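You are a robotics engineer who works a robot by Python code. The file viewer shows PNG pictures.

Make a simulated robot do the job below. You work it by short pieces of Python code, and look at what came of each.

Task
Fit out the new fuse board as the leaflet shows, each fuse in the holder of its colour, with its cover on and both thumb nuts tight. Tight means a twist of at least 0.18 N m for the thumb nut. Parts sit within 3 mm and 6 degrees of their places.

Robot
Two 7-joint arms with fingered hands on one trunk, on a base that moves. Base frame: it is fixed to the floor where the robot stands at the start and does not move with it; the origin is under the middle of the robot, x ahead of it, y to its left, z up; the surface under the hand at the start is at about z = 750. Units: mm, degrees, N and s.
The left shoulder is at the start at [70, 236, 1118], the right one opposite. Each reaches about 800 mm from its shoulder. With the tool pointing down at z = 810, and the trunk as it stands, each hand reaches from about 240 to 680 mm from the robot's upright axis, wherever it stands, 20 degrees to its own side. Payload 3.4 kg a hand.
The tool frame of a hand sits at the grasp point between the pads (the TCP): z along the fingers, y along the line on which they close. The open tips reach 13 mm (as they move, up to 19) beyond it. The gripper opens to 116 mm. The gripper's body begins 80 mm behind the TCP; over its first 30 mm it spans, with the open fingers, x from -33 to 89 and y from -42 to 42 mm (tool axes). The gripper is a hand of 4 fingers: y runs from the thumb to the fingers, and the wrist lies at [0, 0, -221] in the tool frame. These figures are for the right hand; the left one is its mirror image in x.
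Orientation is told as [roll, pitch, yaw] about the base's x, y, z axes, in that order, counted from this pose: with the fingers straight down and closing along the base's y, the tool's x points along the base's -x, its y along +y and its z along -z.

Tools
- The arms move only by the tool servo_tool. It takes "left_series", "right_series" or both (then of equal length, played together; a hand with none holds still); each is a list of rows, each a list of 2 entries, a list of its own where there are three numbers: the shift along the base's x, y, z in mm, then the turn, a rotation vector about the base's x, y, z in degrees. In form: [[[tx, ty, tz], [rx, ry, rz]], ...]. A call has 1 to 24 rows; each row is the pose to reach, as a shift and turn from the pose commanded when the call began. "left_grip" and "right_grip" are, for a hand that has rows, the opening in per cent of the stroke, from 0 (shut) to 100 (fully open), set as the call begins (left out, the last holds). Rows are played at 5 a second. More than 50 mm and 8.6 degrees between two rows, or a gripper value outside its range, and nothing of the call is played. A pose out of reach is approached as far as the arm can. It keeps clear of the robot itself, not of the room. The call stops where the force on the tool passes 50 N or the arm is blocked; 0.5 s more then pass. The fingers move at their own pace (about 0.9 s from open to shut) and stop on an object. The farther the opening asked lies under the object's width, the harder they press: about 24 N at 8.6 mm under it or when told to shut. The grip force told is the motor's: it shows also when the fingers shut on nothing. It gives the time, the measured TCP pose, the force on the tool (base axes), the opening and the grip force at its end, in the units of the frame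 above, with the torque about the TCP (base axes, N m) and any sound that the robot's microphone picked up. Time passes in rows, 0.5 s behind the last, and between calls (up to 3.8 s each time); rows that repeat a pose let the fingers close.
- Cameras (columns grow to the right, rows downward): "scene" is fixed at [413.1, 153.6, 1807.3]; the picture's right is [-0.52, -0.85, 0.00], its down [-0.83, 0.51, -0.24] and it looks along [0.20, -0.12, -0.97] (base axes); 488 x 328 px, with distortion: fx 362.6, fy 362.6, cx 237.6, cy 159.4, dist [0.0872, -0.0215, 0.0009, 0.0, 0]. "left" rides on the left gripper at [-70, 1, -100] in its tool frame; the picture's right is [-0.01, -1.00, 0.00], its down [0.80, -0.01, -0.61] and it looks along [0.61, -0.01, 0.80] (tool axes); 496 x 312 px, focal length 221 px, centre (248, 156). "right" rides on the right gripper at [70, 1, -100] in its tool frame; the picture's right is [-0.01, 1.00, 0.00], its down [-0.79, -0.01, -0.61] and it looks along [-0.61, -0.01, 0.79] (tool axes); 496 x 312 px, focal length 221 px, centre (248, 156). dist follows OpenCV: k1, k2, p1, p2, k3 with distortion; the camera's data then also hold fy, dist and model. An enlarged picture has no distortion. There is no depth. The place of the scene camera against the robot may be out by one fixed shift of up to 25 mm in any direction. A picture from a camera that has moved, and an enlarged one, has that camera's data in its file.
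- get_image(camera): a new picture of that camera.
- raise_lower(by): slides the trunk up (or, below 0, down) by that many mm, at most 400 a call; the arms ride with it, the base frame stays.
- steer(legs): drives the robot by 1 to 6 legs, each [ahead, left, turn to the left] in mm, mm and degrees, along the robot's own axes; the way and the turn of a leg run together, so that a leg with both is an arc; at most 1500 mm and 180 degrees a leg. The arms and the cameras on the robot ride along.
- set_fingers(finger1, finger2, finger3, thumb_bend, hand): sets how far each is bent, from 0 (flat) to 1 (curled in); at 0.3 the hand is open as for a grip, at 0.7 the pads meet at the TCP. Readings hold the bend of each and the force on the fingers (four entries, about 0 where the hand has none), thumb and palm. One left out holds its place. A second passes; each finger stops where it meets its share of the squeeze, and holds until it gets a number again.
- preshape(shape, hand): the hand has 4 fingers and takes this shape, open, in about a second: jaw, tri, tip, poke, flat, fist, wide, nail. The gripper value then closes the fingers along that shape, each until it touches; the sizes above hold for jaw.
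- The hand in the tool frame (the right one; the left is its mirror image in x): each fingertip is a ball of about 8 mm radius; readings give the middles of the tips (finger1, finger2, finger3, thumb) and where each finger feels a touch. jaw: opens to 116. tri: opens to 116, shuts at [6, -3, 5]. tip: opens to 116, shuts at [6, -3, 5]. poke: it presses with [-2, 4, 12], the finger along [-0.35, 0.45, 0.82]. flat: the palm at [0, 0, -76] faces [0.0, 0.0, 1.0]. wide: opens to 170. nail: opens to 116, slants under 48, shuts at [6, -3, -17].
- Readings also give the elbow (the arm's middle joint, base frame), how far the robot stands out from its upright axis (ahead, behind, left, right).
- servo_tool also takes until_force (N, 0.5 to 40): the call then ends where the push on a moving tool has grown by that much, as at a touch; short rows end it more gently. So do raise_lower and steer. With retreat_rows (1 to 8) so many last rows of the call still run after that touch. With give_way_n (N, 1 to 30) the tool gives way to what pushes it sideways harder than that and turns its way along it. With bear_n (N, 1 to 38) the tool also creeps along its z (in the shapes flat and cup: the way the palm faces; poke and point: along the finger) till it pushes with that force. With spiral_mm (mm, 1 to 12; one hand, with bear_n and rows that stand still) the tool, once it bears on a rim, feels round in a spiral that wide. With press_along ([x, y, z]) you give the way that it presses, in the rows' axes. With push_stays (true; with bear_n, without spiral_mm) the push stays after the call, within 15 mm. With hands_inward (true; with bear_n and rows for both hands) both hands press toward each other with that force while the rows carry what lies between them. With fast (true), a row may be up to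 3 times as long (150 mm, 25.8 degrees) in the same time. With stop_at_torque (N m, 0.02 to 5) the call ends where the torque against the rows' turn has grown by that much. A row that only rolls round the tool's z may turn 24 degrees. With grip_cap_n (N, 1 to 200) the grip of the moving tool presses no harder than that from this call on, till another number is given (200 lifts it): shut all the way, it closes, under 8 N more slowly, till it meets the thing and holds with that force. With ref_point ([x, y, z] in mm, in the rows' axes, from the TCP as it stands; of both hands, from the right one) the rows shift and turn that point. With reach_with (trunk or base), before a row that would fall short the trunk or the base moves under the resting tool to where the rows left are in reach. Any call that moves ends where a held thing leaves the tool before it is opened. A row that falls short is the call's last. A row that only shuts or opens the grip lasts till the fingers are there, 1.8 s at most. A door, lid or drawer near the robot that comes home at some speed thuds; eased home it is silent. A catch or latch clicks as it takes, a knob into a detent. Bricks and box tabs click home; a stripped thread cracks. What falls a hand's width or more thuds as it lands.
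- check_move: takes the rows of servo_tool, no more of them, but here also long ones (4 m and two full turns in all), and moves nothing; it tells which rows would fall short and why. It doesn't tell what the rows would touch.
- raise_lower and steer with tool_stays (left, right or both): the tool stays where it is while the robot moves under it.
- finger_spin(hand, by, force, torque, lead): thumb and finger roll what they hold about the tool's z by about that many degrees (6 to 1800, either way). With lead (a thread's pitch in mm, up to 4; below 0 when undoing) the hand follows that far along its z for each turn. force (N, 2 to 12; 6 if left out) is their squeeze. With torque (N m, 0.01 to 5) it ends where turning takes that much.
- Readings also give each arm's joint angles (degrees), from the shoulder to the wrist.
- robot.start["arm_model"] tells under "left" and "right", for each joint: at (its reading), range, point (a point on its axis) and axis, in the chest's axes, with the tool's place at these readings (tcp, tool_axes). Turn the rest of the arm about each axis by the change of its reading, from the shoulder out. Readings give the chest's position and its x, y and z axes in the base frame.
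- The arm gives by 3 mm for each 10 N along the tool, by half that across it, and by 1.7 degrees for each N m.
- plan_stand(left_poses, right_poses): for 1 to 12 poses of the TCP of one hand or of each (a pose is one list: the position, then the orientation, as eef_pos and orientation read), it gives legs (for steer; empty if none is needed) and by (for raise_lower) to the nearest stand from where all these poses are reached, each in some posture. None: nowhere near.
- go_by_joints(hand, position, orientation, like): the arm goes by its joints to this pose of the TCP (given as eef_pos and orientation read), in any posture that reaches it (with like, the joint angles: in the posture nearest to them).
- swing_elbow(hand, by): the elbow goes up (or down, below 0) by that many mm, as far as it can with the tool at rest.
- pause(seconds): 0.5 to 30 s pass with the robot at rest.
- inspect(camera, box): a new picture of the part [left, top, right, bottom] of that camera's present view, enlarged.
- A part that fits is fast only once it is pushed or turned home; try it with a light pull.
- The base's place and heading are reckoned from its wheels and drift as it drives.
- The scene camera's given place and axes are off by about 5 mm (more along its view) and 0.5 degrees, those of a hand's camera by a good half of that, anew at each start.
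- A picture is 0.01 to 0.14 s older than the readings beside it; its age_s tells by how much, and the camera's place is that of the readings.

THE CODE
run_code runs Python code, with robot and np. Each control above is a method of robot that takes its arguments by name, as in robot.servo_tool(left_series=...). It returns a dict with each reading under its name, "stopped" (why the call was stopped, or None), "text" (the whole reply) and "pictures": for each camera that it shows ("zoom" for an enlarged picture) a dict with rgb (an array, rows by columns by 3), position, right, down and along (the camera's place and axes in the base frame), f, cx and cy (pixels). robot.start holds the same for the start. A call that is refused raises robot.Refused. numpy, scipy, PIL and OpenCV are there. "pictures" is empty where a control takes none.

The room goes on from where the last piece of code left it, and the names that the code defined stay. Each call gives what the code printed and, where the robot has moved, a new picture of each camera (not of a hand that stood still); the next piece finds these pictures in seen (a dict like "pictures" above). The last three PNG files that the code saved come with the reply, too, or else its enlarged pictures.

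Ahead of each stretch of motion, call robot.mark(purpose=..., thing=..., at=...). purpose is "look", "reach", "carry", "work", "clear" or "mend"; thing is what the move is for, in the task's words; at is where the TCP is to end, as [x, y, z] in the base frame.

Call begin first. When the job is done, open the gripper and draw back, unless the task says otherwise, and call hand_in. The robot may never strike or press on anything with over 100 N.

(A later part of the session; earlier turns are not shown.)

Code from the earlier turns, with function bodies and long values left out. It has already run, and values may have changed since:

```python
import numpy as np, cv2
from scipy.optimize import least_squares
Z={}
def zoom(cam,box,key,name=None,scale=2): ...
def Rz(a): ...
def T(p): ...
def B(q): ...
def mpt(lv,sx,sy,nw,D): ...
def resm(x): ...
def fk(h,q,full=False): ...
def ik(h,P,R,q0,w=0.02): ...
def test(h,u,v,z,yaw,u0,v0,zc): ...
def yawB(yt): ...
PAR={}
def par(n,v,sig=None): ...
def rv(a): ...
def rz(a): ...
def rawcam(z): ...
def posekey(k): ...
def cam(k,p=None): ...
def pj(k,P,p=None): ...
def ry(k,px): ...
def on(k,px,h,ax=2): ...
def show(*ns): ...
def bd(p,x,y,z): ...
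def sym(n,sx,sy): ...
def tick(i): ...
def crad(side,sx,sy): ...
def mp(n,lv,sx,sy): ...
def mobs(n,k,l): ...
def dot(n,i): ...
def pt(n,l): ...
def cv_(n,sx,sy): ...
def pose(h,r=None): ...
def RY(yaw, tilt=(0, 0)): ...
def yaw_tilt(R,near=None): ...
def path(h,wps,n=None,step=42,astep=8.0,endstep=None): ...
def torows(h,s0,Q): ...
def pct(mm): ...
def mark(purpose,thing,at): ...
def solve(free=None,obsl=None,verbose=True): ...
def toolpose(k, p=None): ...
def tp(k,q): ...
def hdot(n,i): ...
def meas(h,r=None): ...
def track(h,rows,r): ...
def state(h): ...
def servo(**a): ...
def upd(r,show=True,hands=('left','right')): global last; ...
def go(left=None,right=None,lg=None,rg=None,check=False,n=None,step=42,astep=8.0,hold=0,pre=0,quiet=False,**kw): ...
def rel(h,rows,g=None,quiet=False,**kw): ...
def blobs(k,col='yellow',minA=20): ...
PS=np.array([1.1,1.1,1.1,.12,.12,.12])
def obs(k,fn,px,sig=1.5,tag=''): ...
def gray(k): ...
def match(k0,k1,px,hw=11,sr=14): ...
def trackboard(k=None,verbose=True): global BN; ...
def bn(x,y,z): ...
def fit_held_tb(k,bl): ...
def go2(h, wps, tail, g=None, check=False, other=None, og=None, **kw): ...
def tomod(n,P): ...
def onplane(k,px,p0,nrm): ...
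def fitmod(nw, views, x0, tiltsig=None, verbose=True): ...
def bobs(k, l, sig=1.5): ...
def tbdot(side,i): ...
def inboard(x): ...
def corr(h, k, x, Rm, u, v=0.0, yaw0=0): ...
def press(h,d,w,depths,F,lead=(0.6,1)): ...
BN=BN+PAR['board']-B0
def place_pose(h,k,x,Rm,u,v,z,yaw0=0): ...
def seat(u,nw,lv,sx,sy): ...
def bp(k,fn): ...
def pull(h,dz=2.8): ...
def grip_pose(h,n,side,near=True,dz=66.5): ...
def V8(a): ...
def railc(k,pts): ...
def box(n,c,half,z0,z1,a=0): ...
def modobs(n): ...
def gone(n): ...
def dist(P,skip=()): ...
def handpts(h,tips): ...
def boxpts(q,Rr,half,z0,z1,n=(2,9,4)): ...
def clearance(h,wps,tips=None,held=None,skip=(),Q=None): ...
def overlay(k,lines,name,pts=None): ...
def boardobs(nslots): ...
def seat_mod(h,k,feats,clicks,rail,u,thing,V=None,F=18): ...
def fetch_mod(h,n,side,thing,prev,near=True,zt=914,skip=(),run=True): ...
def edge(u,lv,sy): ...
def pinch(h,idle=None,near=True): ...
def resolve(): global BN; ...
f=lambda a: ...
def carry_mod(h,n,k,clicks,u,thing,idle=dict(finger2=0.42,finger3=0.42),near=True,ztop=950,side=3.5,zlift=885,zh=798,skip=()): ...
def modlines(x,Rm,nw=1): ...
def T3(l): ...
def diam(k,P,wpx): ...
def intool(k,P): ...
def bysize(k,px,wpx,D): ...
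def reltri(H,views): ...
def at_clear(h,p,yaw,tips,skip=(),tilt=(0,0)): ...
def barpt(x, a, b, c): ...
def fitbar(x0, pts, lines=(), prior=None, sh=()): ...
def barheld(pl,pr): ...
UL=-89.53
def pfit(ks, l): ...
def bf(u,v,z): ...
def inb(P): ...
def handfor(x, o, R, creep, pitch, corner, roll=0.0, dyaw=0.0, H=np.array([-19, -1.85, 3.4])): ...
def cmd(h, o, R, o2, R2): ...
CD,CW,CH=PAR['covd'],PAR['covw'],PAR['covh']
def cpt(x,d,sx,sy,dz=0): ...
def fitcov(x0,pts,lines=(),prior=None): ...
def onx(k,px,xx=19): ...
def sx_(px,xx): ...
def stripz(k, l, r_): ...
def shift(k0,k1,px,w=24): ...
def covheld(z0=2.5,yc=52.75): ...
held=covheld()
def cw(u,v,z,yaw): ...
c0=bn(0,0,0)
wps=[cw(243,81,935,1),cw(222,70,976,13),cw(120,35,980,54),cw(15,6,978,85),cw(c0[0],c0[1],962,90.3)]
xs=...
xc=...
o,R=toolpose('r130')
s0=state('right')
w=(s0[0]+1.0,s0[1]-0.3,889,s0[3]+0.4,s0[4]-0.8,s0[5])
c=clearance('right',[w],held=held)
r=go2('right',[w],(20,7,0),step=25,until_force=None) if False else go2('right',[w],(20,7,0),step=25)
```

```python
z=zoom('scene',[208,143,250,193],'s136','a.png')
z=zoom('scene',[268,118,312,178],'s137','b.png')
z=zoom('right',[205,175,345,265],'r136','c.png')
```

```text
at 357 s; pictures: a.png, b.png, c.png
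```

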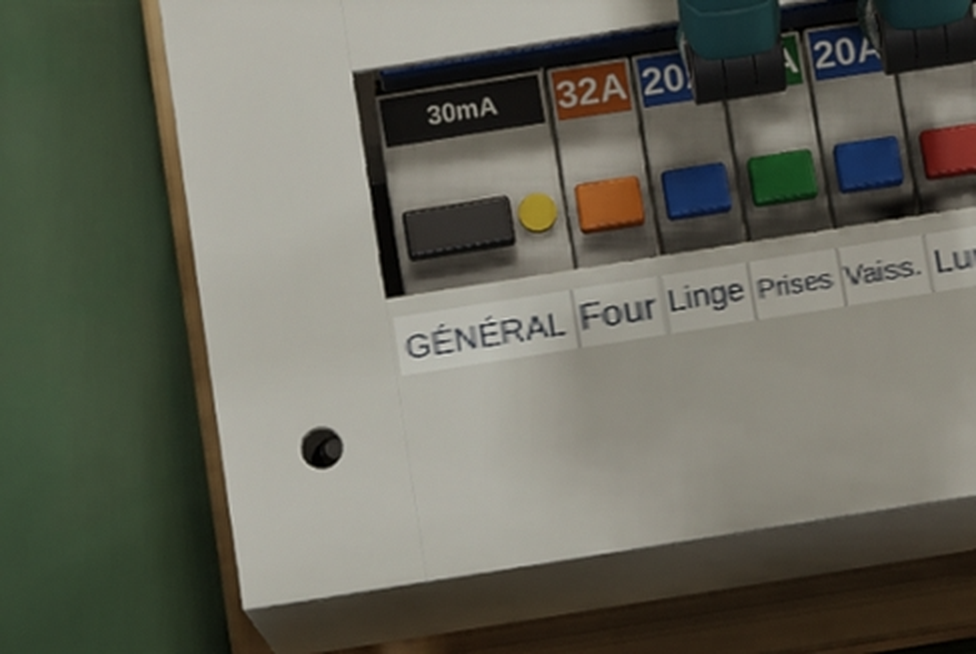

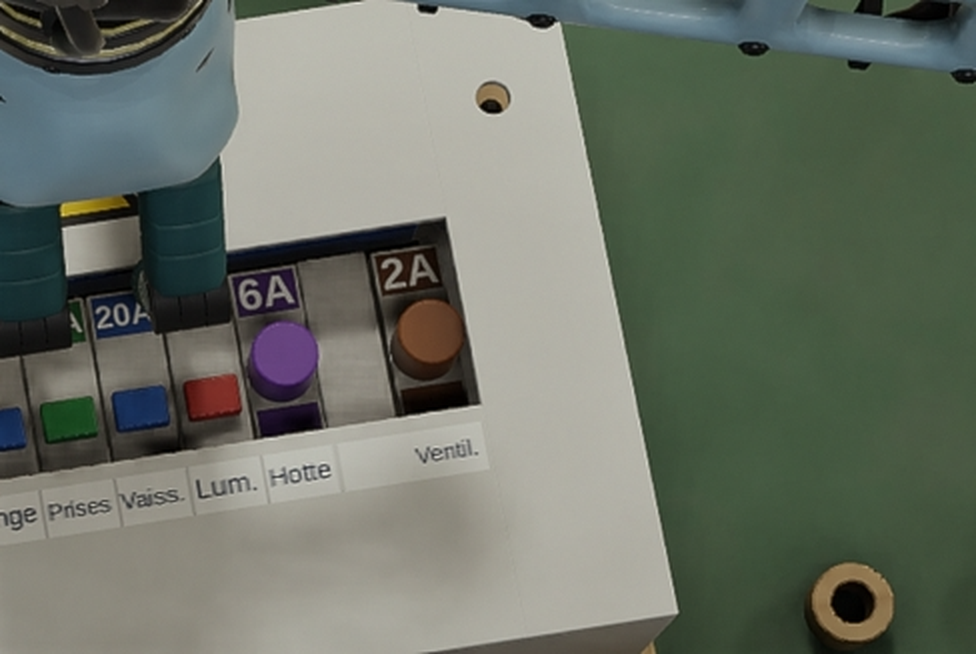

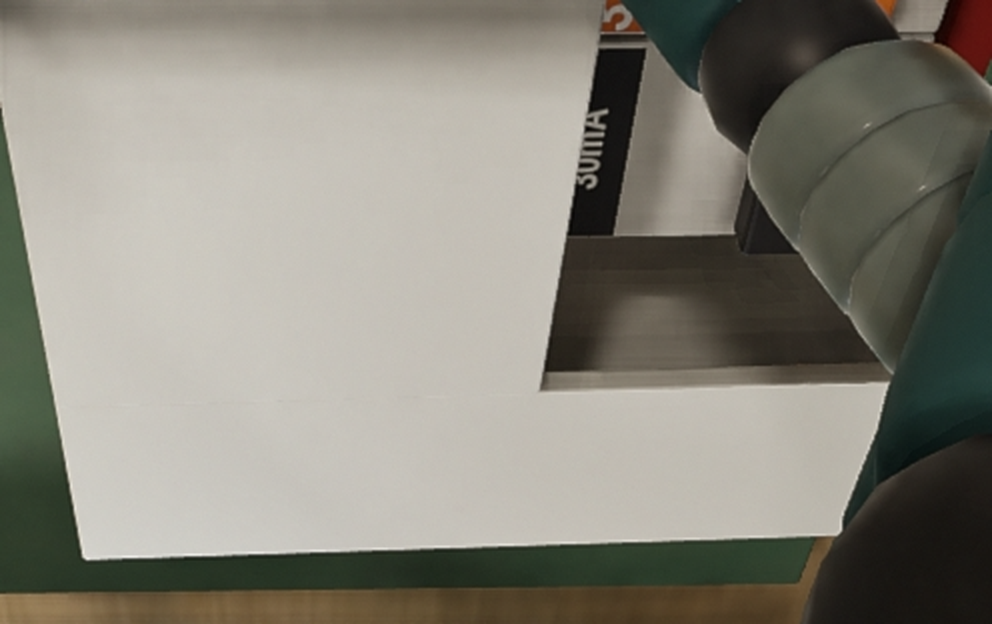

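```python
PB={**PAR,'board':BN}
print('scene checks',pj('s136',edge(UL,'n',1)(PB)),'(376,97)',pj('s136',sym('post',-1,-1)(PB)),'(331,448)',pj('s137',bf(89.9,21.6,862.8)(PB)),'(436,246)',pj('s134',sym('wood',1,-1)(PB)),'(885,557)',pj('s134',sym('wood',-1,1)(PB)),'(78,193)')
RF=[('r135',edge(54,'n',-1),(589,134),3),('r135',edge(36,'n',-1),(518,347),3),('r135',edge(18,'n',-1),(456,528),3),('r134',edge(0,'n',-1),(722,242),4),('r135',bf(45,-4,878.5),(434,283),12)]
def joint(x0,cp,cl,bp,bl,kr):
    pk=posekey(kr)
    if pk not in PAR: par(pk,np.zeros(6),PS)
    def f(y):
        x=y[:6];p=dict(PAR);p[pk]=y[6:12];p['board']=BN;R_=[]
        def pr(k,P):
            P=np.atleast_2d(P)
            return pj(k,P+(np.r_[y[12:14],0] if k[0]=='s' else 0),p)
        def ln(k,A,B_,px):
            q=pr(k,np.array([A,B_]));e=q[1]-q[0];e/=np.linalg.norm(e);d=np.array(px)-q[0];return e[0]*d[1]-e[1]*d[0]
        for k,a,px,sg in cp:R_+=list((pr(k,cpt(x,*a))[0]-px)/sg)
        for k,(d,sy,dz),px,sg in cl:R_.append(ln(k,cpt(x,d,-1,sy,dz),cpt(x,d,.3,sy,dz),px)/sg)
        for k,fn,px,sg in bp:R_+=list((pr(k,fn(p))[0]-px)/sg)
        for k,u,px,sg in bl:R_.append(ln(k,bn(u,-20,862.8),bn(u,20,862.8),px)/sg)
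        return np.r_[R_,y[6:12]/np.array([1.5,1.5,1.5,.25,.25,.25]),y[12:14]/1.]
    s_=least_squares(f,np.r_[x0,np.zeros(8)]);C=np.linalg.pinv(s_.jac.T@s_.jac);PAR[pk]=s_.x[6:12]
    print('joint',s_.x.round(2),'\n+-',np.sqrt(np.diag(C))[:6].round(2),'\n res',s_.fun.round(1));x=s_.x[:6]
    print('hole1',inb(cpt(x,CH,-1,-1)).round(2),'hole2',inb(cpt(x,CH,1,1)).round(2),'posts',PAR['post'],'centre',inb(x[:3]).round(2))
    return x
xc=joint(np.array([-3.6,3,884,0,0,0.]),
 [('s136',(CW,-1,1),(353,70),1.5),('s136',(CW,-1,-1),(386,298),1.5),('s136',(CH,-1,-1),(322,447.5),1),('s136',(CD,-1,-1),(243,610),2),('s137',(CW,1,1),(446,217),1.5),('s137',(CW,1,-1),(481,405),1.5),('s137',(CH,1,1),(493,97.5),1),('s137',(CD,1,-1),(678,613),2),('s134',(CD,-1,1),(80,138),1.5),
  ('r136',(CD,-1,1),(82,561),2),('r136',(CW,-1,1),(540,390),2)],
 [('r135',(CW,1,0),(186,0),2),('r135',(CW,1,0),(95,535),2),('r135',(CW,-1,2.6),(841,0),2),('r135',(CW,-1,2.6),(570,615),2),('r134',(CD,1,0),(339,0),1),('r134',(CD,1,0),(390,280),1),('r136',(CW,1,0),(602,5),2)],
 RF[:3]+[('s136',edge(UL,'n',1),(376,97),1.5),('s136',sym('post',-1,-1),(331,448),2),('s137',bf(89.9,21.6,862.8),(436,246),2),('s134',sym('wood',1,-1),(885,557),1.5)],
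 [('r135',54,(170,136),2),('r135',36,(135,350),2),('r135',18,(105,528),2),('r136',UL,(600,236),2),('r136',UL,(730,235),2),('r136',-54,(620,38),2)],'r135')
o,R=toolpose('r135');print(o,yaw_tilt(R,90),state('right'))
print('strip in tool',R.T@(cpt(xc,(0,CW[1]),0,1)-o),R.T@(cpt(xc,(0,CD[1]),0,1)-o))
```

```text
scene checks [[375.27  94.59]] (376,97) [[334.37 448.06]] (331,448) [[438.08 244.86]] (436,246) [[884.57 555.32]] (885,557) [[ 79.29 191.64]] (78,193)
joint [ -5.59   1.55 884.45   1.1   -1.     0.21   0.76  -0.04   0.87   0.03  -0.15   0.13  -0.2   -0.31] 
+- [0.22 0.17 0.24 0.27 0.17 0.06] 
 res [-0.   1.3  0.2 -0.6 -0.8 -0.3  0.9 -0.5 -0.6  0.4 -0.2 -0.9  0.3  0.2 -0.3  0.3  0.9  0.1 -0.4 -1.1 -0.1  0.7 -0.4 -0.6  1.2 -0.6  0.5  1.2 -1.5  0.4  0.2
 -0.3  0.6 -0.1 -0.1 -1.  -0.6  1.3  0.8  0.8  0.1 -0.5 -0.5 -0.4 -0.1  0.5  0.  -0.  -0.6  0.5 -0.   0.6  0.1 -0.6  0.5 -0.2 -0.3]
hole1 [-110.23  -53.24  881.57] hole2 [106.31  50.14 887.33] posts [108.21  52.11 871.54] centre [ -1.96  -1.55 884.45]
[ -5.1   54.8  888.56] (np.float64(90.71785134337603), array([-0.65, -0.02])) [ -3.8   55.12 888.97  90.69  -0.74   0.05]
strip in tool [-0.95 29.51  3.99] [ -0.45 -28.58   2.22]
at 357 s; pictures: none, as the robot has not moved
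```

```python
d=(1.95,1.55);w=(0.13,-1.1,1.0)
rows=[(d[0]*a,d[1]*a,-z_,w[0]*a,w[1]*a,w[2]*a) for a,z_ in [(0.6,0.6),(1,1.5),(1,3),(1,5.5),(1,8),(1,10),(1,11.2)]]
r=rel('right',rows,until_force=3.5)
print(r['right_fingertips'])
z=zoom('scene',[208,143,250,193],'s138','a.png')
z=zoom('scene',[268,118,312,178],'s139','b.png')
z=zoom('right',[205,175,345,265],'r138','c.png')
z=zoom('right',[300,0,450,110],'r139')
```

```text
t 358.4 stopped: 
  > stops so far: 1, the hardest at 54 N
  right meas [ -1.36  57.17 876.8 ] est [ -1.7   56.82 877.48] yaw 90.7 tilt [-1.91  0.88] F [0.2, -0.4, -2.9] Tq [-0.09, -0.12, -0.01] open 52.3 g 12.8 ff [11.5, 11.8, 11.6, 0.1, 12.1, 0.0] q7 70.3
[[18.7, 35.8, 5.5], [-17.9, 35.2, 5.1], [-19.2, -34.4, 5.5], [18.9, -33.7, 4.3]]
at 358 s; pictures: scene, right, a.png, b.png, c.png
```

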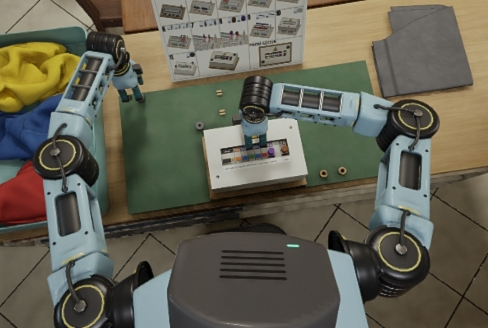

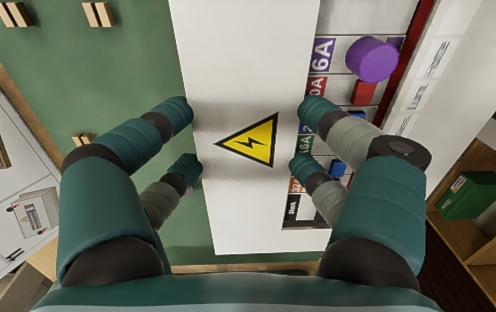

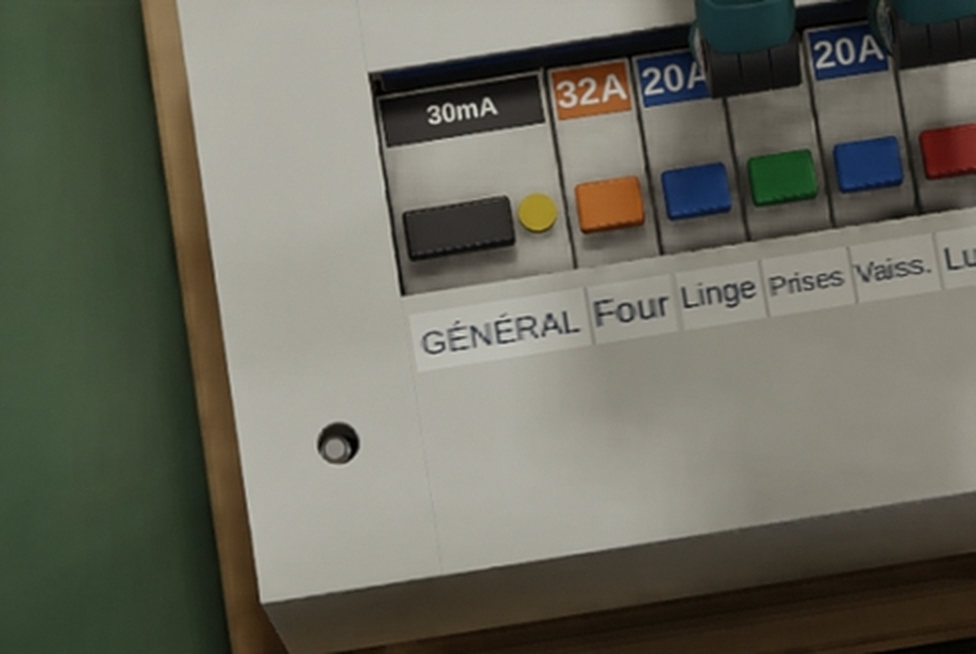

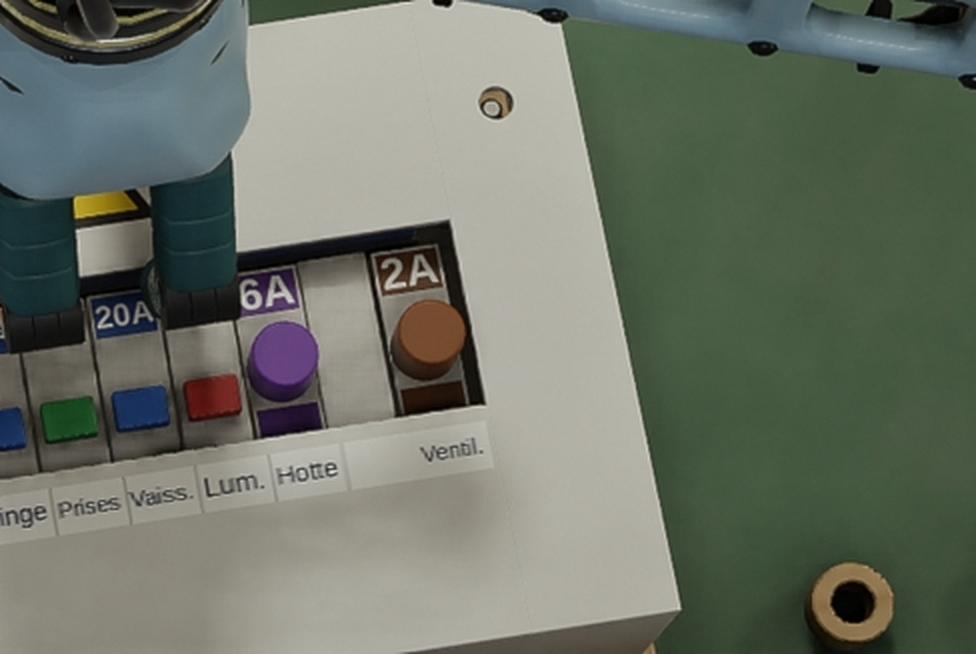

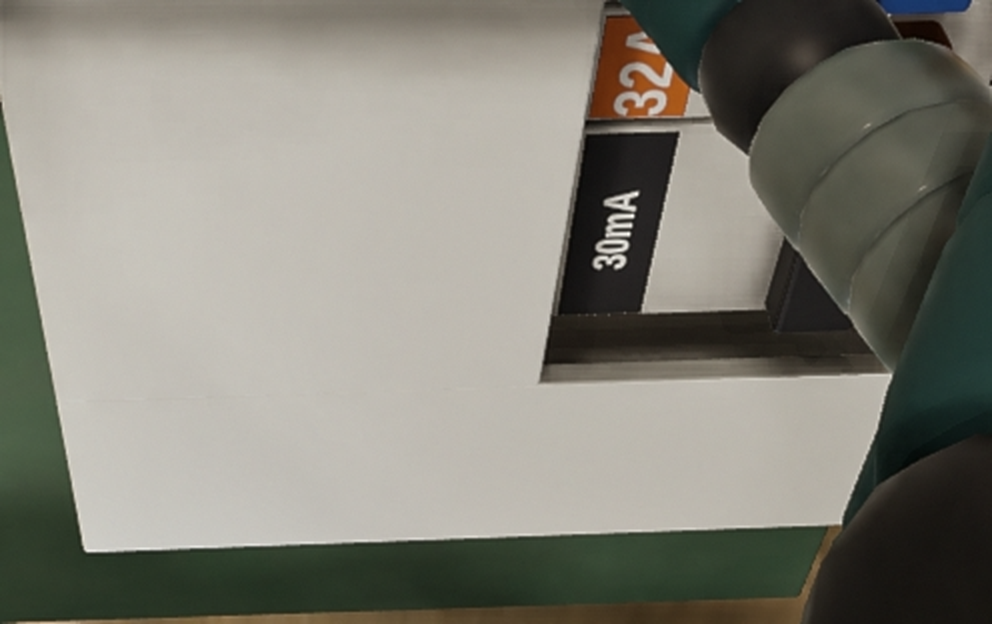

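```python
z=zoom('scene',[217,171,229,179],'s140','a.png');z=zoom('scene',[284,123.5,296,131.5],'s141','b.png')
z=zoom('right',[300,0,450,110],'r139','c.png')
for k,ph,ps,zs_ in(('s138',(338,443),(334.5,448),(870,871.5,873)),('s139',(496,102.5),(491,108),(872,874,876))):
    S_=on(k,ps,871.5)
    print([(z_,(on(k,ph,z_)-S_)[:2].round(2)) for z_ in zs_])
```

```text
[(870, array([0.79, 1.21])), (871.5, array([0.84, 0.91])), (873, array([0.89, 0.61]))]
[(872, array([1.4 , 1.08])), (874, array([1.02, 0.45])), (876, array([ 0.63, -0.18]))]
at 358 s; pictures: a.png, b.png, c.png
```

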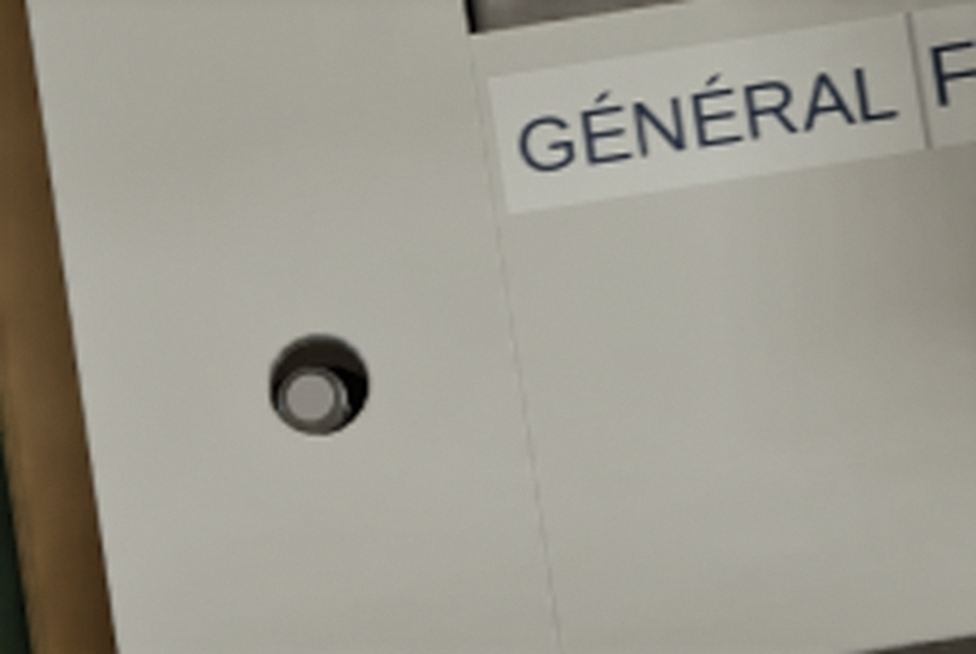

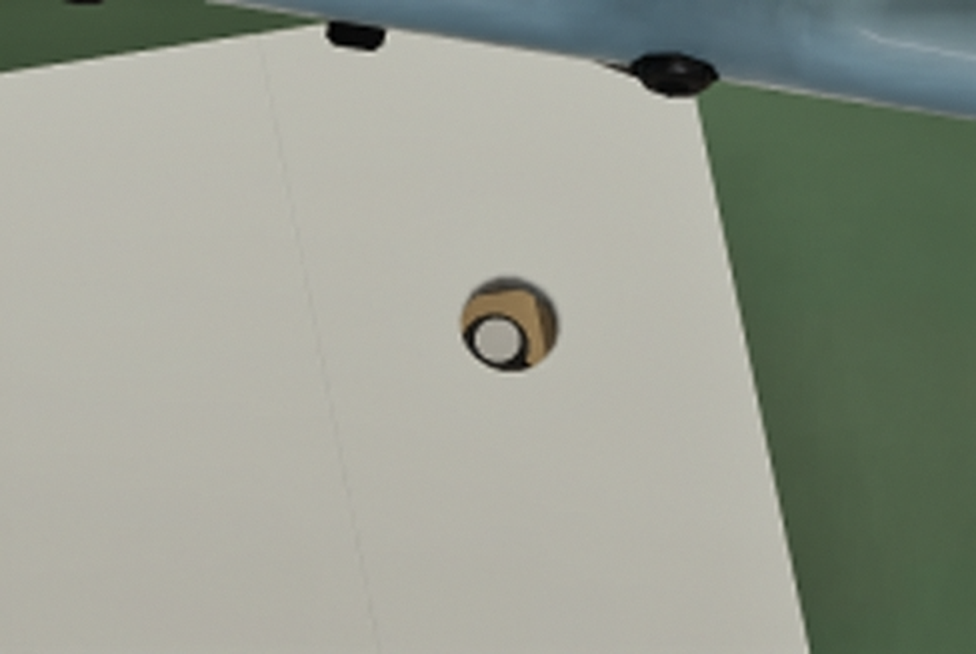

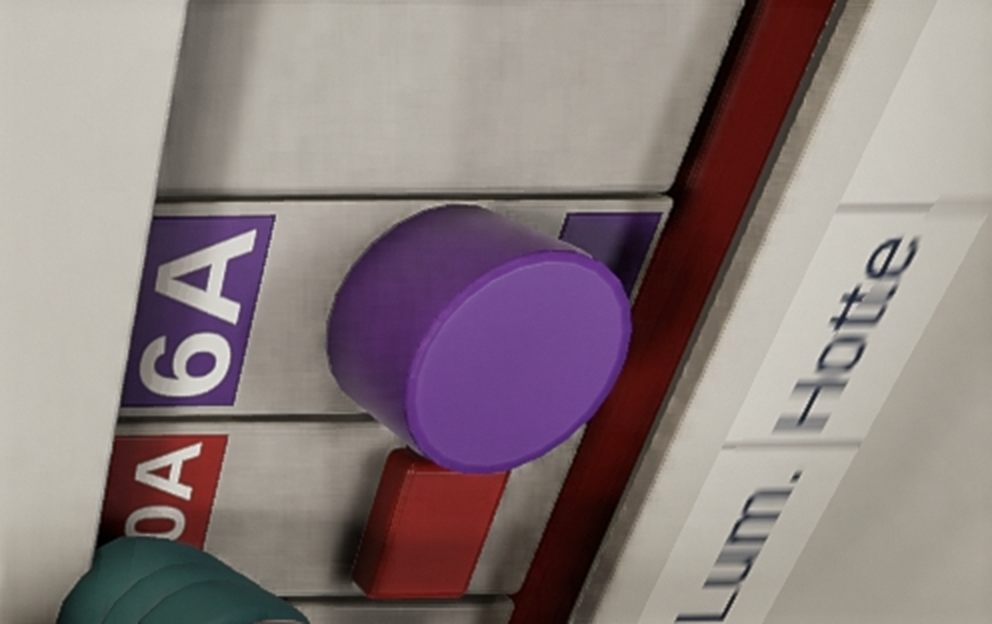

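```python
r=rel('right',[(-0.7,-0.55,-0.2,0,0,0.2),(-0.7,-0.55,-0.8,0,0,0.4)],until_force=3)
z=zoom('scene',[217,171,229,179],'s142','a.png');z=zoom('scene',[284,123.5,296,131.5],'s143','b.png')
z=zoom('right',[205,175,345,265],'r142','c.png')
```

```text
t 359.5 stopped: 
  > stops so far: 1, the hardest at 54 N
  right meas [ -1.89  57.38 876.3 ] est [ -2.25  56.6  876.57] yaw 90.7 tilt [-1.92  1.48] F [0.0, -0.9, -3.0] Tq [-0.08, -0.13, 0.02] open 52.3 g 12.3 ff [11.4, 11.8, 11.6, 0.0, 12.1, 0.0] q7 70.1
at 359 s; pictures: scene, a.png, b.png, c.png
```

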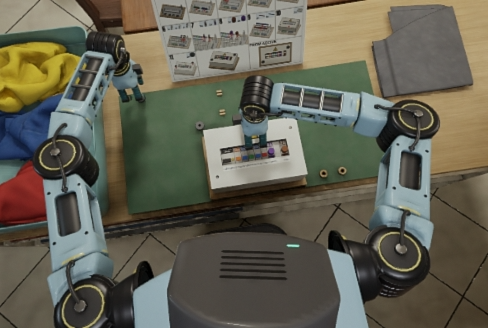

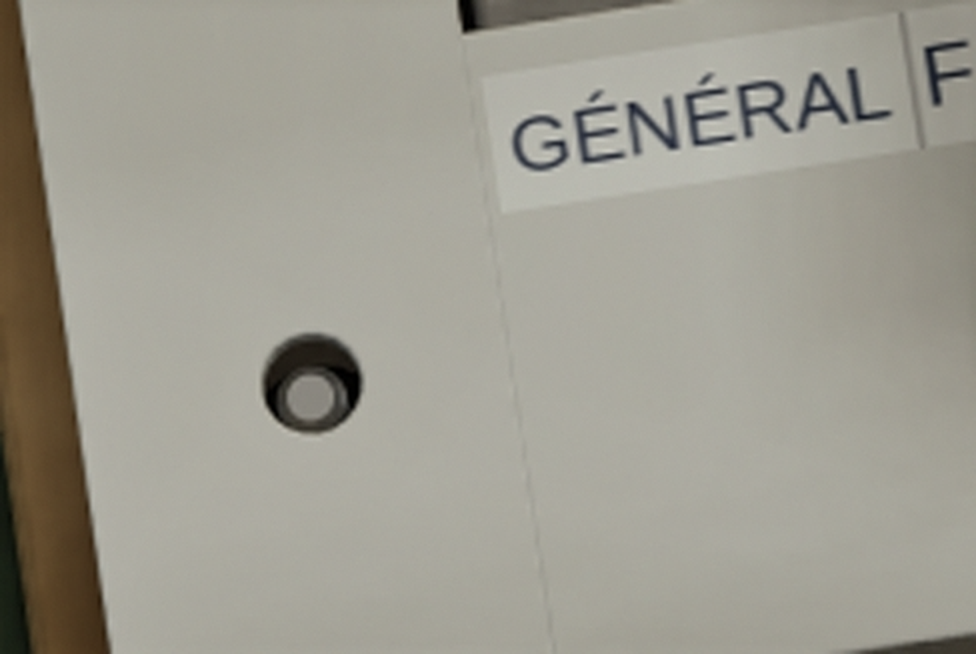

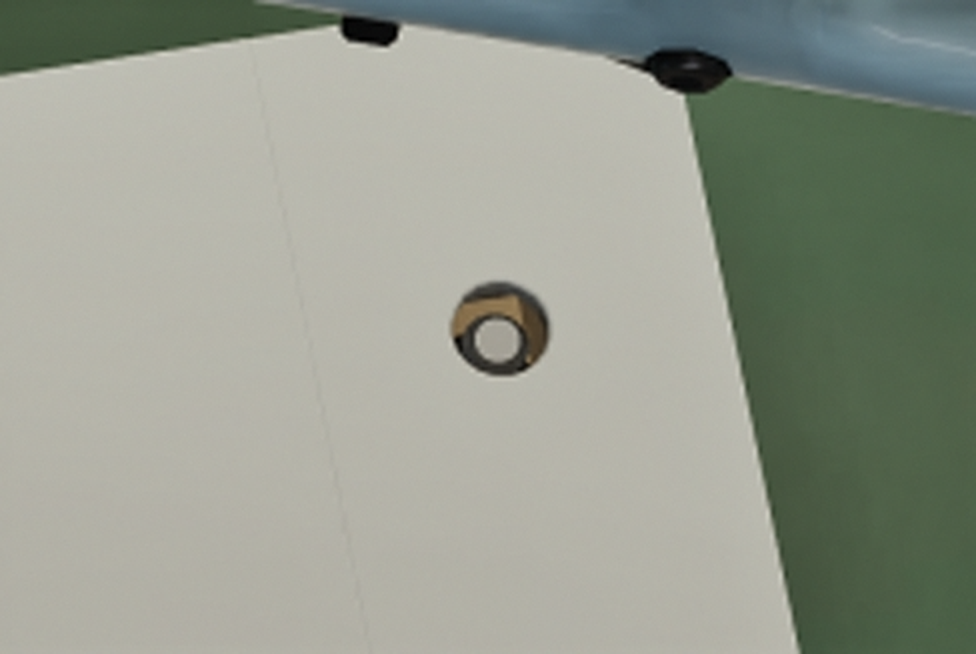

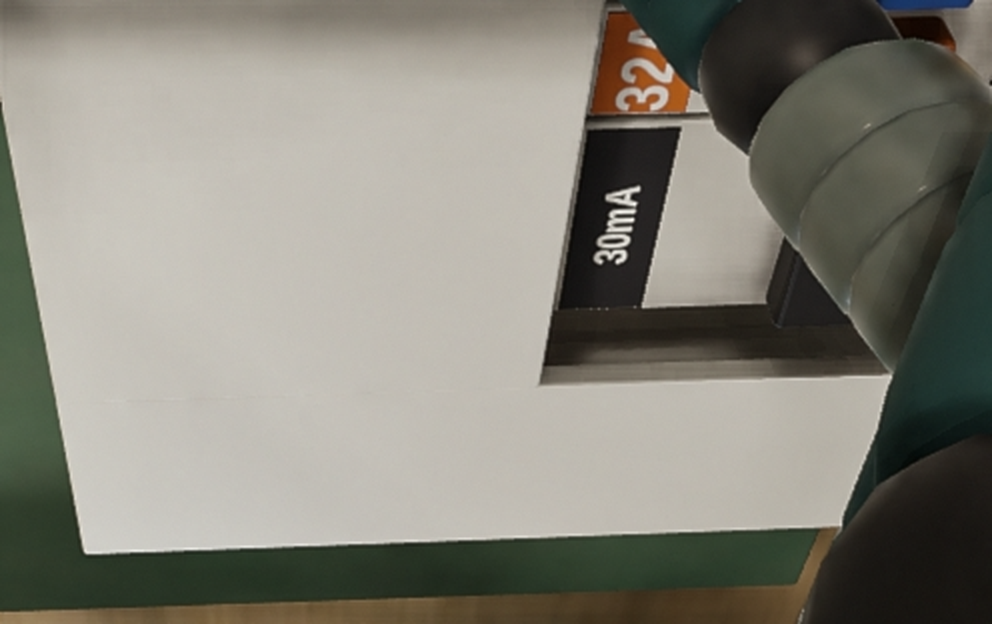

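```python
r=rel('right',[(0,-1.0,-0.2)],until_force=3)
z=zoom('scene',[217,171,229,179],'s144','a.png');z=zoom('scene',[284,123.5,296,131.5],'s145','b.png')
```

```text
t 360.3 stopped: 
  > stops so far: 1, the hardest at 54 N
  right meas [ -2.07  55.01 876.9 ] est [ -2.19  55.42 876.53] yaw 90.8 tilt [-1.82  1.47] F [0.0, 0.2, -1.1] Tq [-0.08, -0.12, 0.01] open 52.3 g 12.7 ff [11.6, 11.8, 11.7, 0.0, 12.1, 0.0] q7 70.4
at 360 s; pictures: scene, a.png, b.png
```

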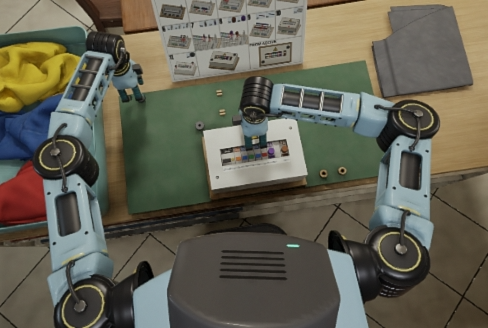

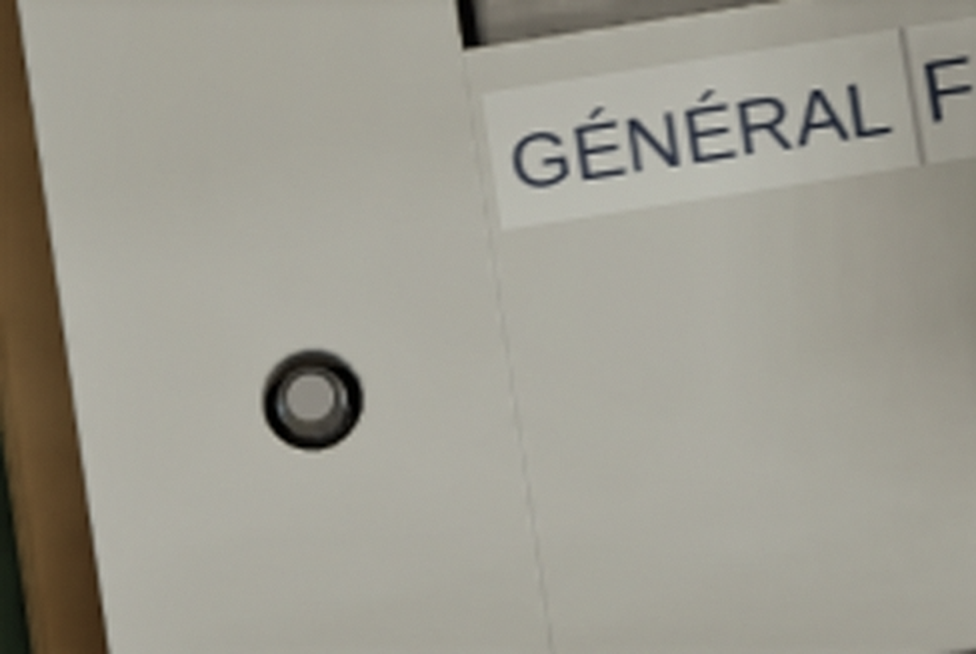

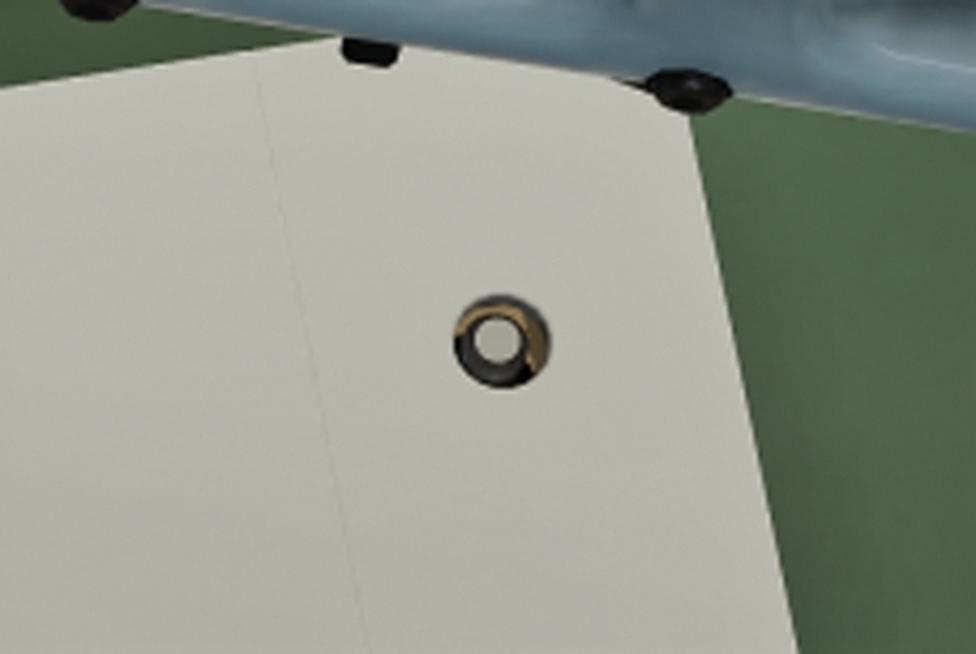

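```python
mark('clear','cover',(-2,55,900))
r=rel('right',[(0,0,0)],g=68)
z=zoom('scene',[195,112,315,197],'s146','a.png')
z=zoom('right',[205,175,345,265],'r146','b.png')
z=zoom('left',[130,230,300,312],'l146','c.png')
```

```text
t 361.4 stopped: 
  > stops so far: 1, the hardest at 54 N
  right meas [ -1.73  54.72 877.1 ] est [ -2.05  55.21 876.7 ] yaw 90.8 tilt [-2.12  1.47] F [0.4, -0.4, 0.5] Tq [0.02, -0.01, -0.01] open 67.5 g 0.1 ff [0.0, 0.0, 0.0, 0.0, 0.0, 0.1] q7 70.2
at 361 s; pictures: scene, right, a.png, b.png, c.png
```

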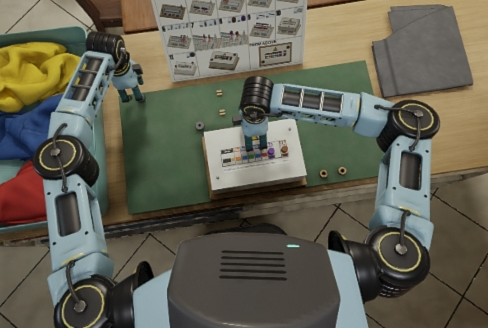

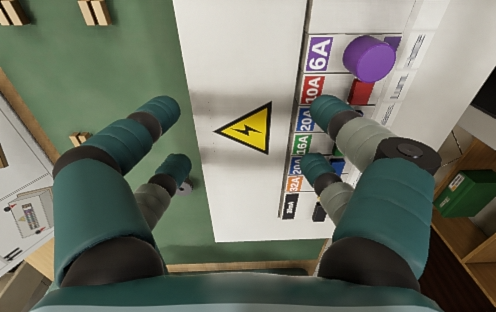

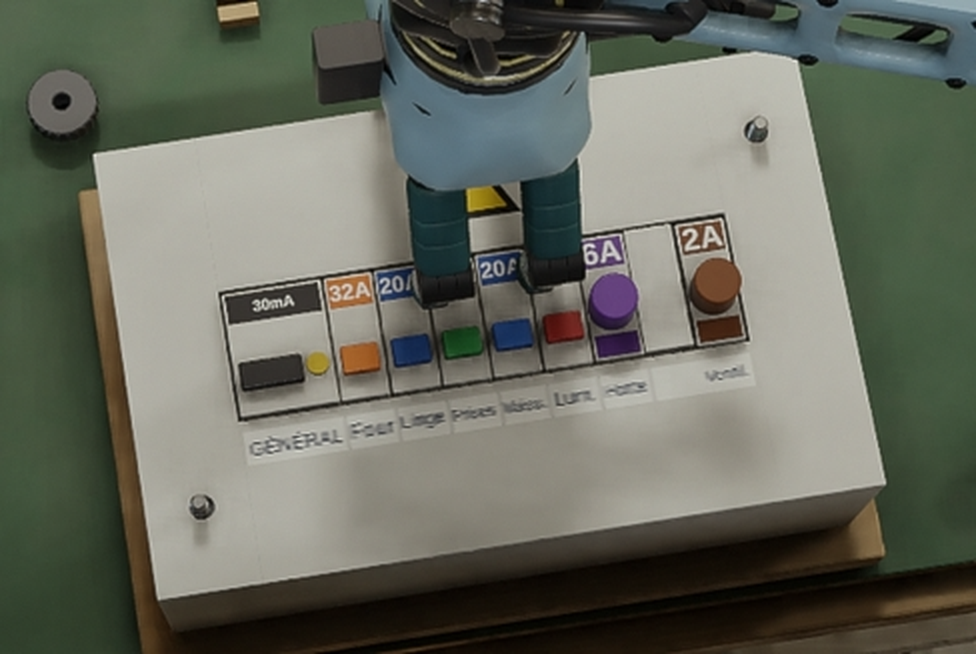

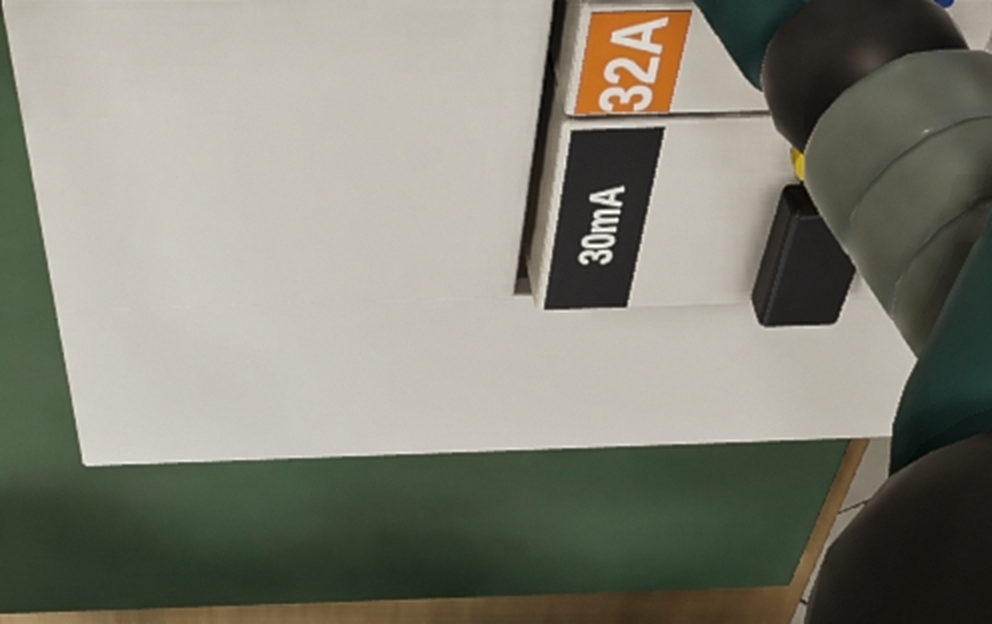

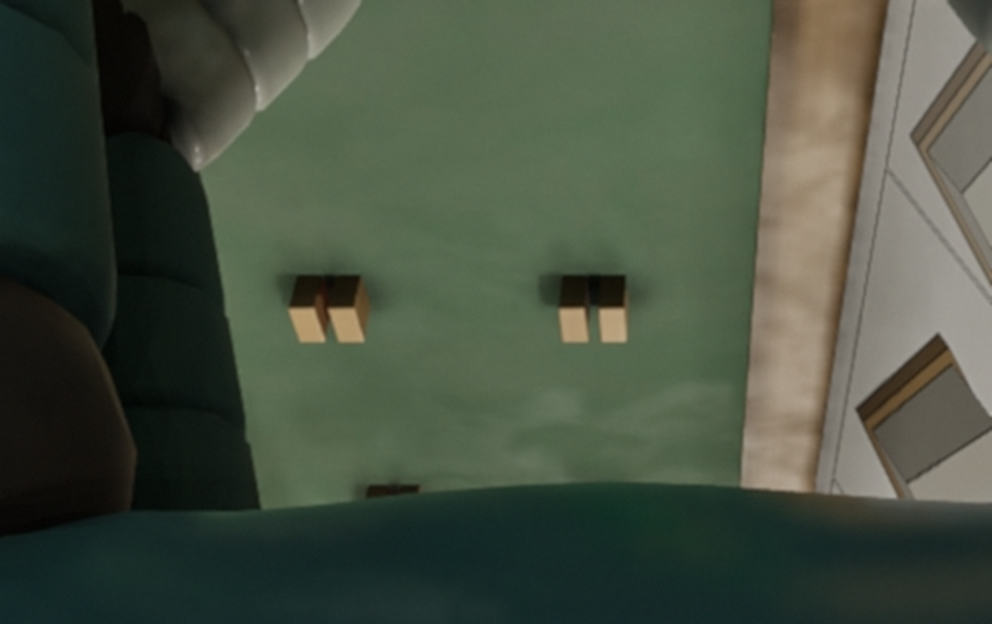

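```python
z=zoom('scene',[208,143,250,193],'s147','a.png')
z=zoom('scene',[268,118,312,178],'s148','b.png')
z=zoom('right',[290,0,440,110],'r147','c.png')
```

```text
at 361 s; pictures: a.png, b.png, c.png
```

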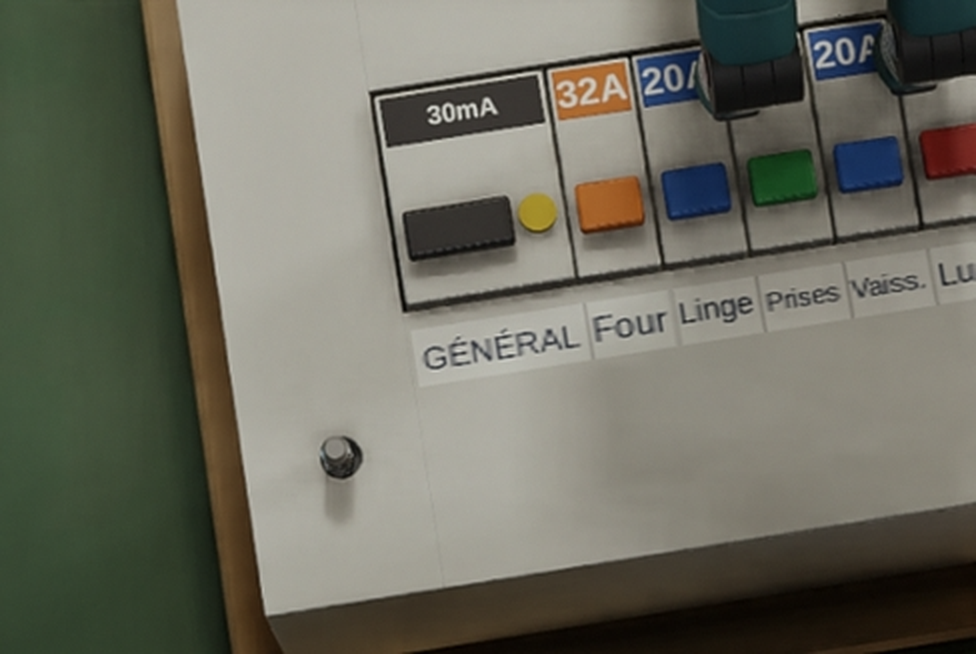

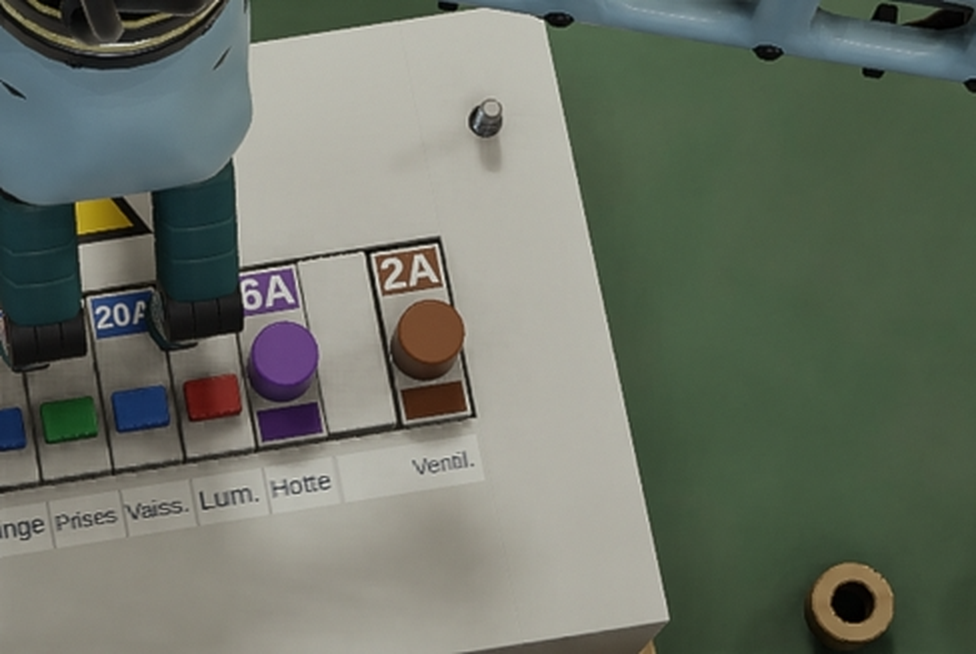

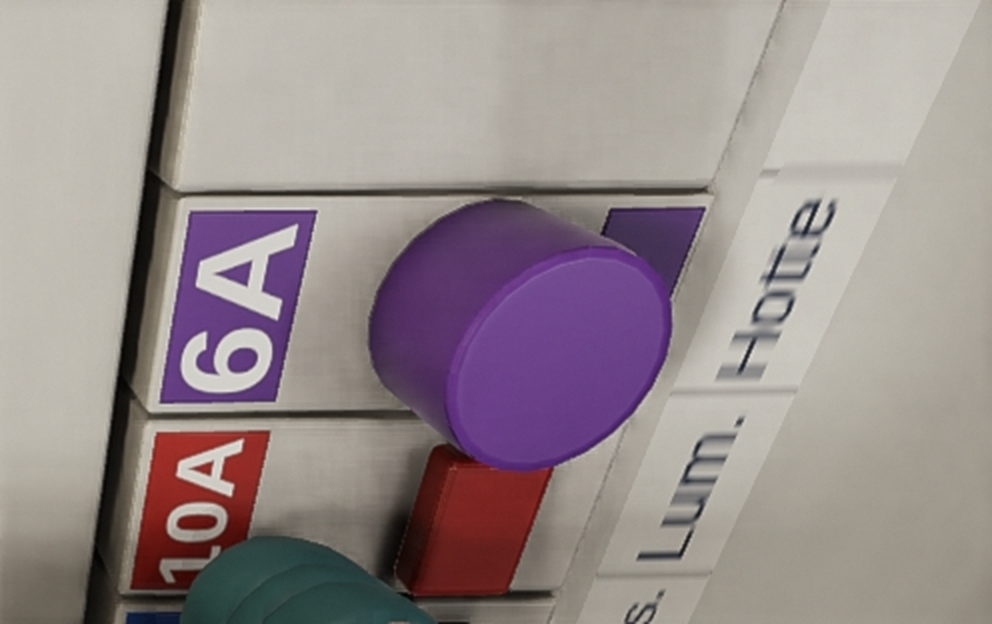

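```python
xc=joint(np.array([-3.6,3,858,0,0,0.3]),
 [('s147',(CW,-1,1),(369,92),1.5),('s147',(CW,-1,-1),(402,312),1.5),('s147',(CH,-1,-1),(341,457),1),('s147',(CD,-1,-1),(265,616),2),('s148',(CW,1,1),(441,236),1.5),('s148',(CW,1,-1),(477,418),1.5),('s148',(CH,1,1),(485.5,121),1),('s148',(CD,1,-1),(669,620),2),('s146',(CD,-1,1),(92,154),1.5),
  ('r146',(CD,-1,1),(82,466),2),('r146',(CW,-1,1),(513,294),2)],
 [('r147',(CW,1,0),(166,0),2),('r147',(CW,1,0),(83,620),2),('r146',(CD,1,0),(3,5),2),('r146',(CW,1,0),(552,5),2)],
 [('r147',edge(54,'n',-1),(712,192),3),('r147',edge(54,'n',1),(178,194),3),('r147',edge(36,'n',1),(148,415),3),('r147',edge(18,'n',1),(121,597),3),('r147',edge(18,'n',-1),(556,595),3),('r146',edge(UL,'n',1),(537,311),2),('r146',edge(-54,'n',1),(565,116),2),
  ('s147',edge(UL,'n',1),(376,97),1.5),('s147',sym('post',-1,-1),(334.5,448),1.5),('s148',sym('post',1,1),(491,108),1.5),('s148',bf(89.9,21.6,862.8),(436,246),2),('s146',sym('wood',1,-1),(885,557),1.5)],[],'r147')
z=zoom('left',[213,70,273,130],'l149','a.png')
z=zoom('scene',[188,116,212,136],'s149','b.png')
print(Z['l149']['f'])
```

```text
joint [ -3.27   4.05 859.52   0.27  -0.04   0.49   0.13  -0.02   0.93  -0.03  -0.26   0.13  -0.04  -0.38] 
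+- [0.2  0.12 0.35 0.36 0.19 0.06] 
 res [ 0.5 -0.3  0.9 -0.8 -0.6  0.1  0.7 -0.5 -1.   0.5 -1.1 -0.5  0.1 -0.4 -0.6  0.3  1.  -0.2  0.7 -0.   0.4 -0.3 -0.2  0.1  0.1 -0.4  0.4 -0.5  0.8 -0.1 -0.7
  0.5 -1.1  0.8  0.  -0.7 -1.1 -0.6 -0.1  0.8 -0.4 -0.4 -0.   1.3  0.5  1.2  1.1  0.2 -0.2 -0.4  0.1 -0.   0.6 -0.1 -1.1  0.5 -0.  -0.4]
hole1 [-107.66  -51.3   859.19] hole2 [108.42  53.17 859.84] posts [108.21  52.11 871.54] centre [  0.38   0.94 859.52]
1151.4
at 361 s; pictures: a.png, b.png
```

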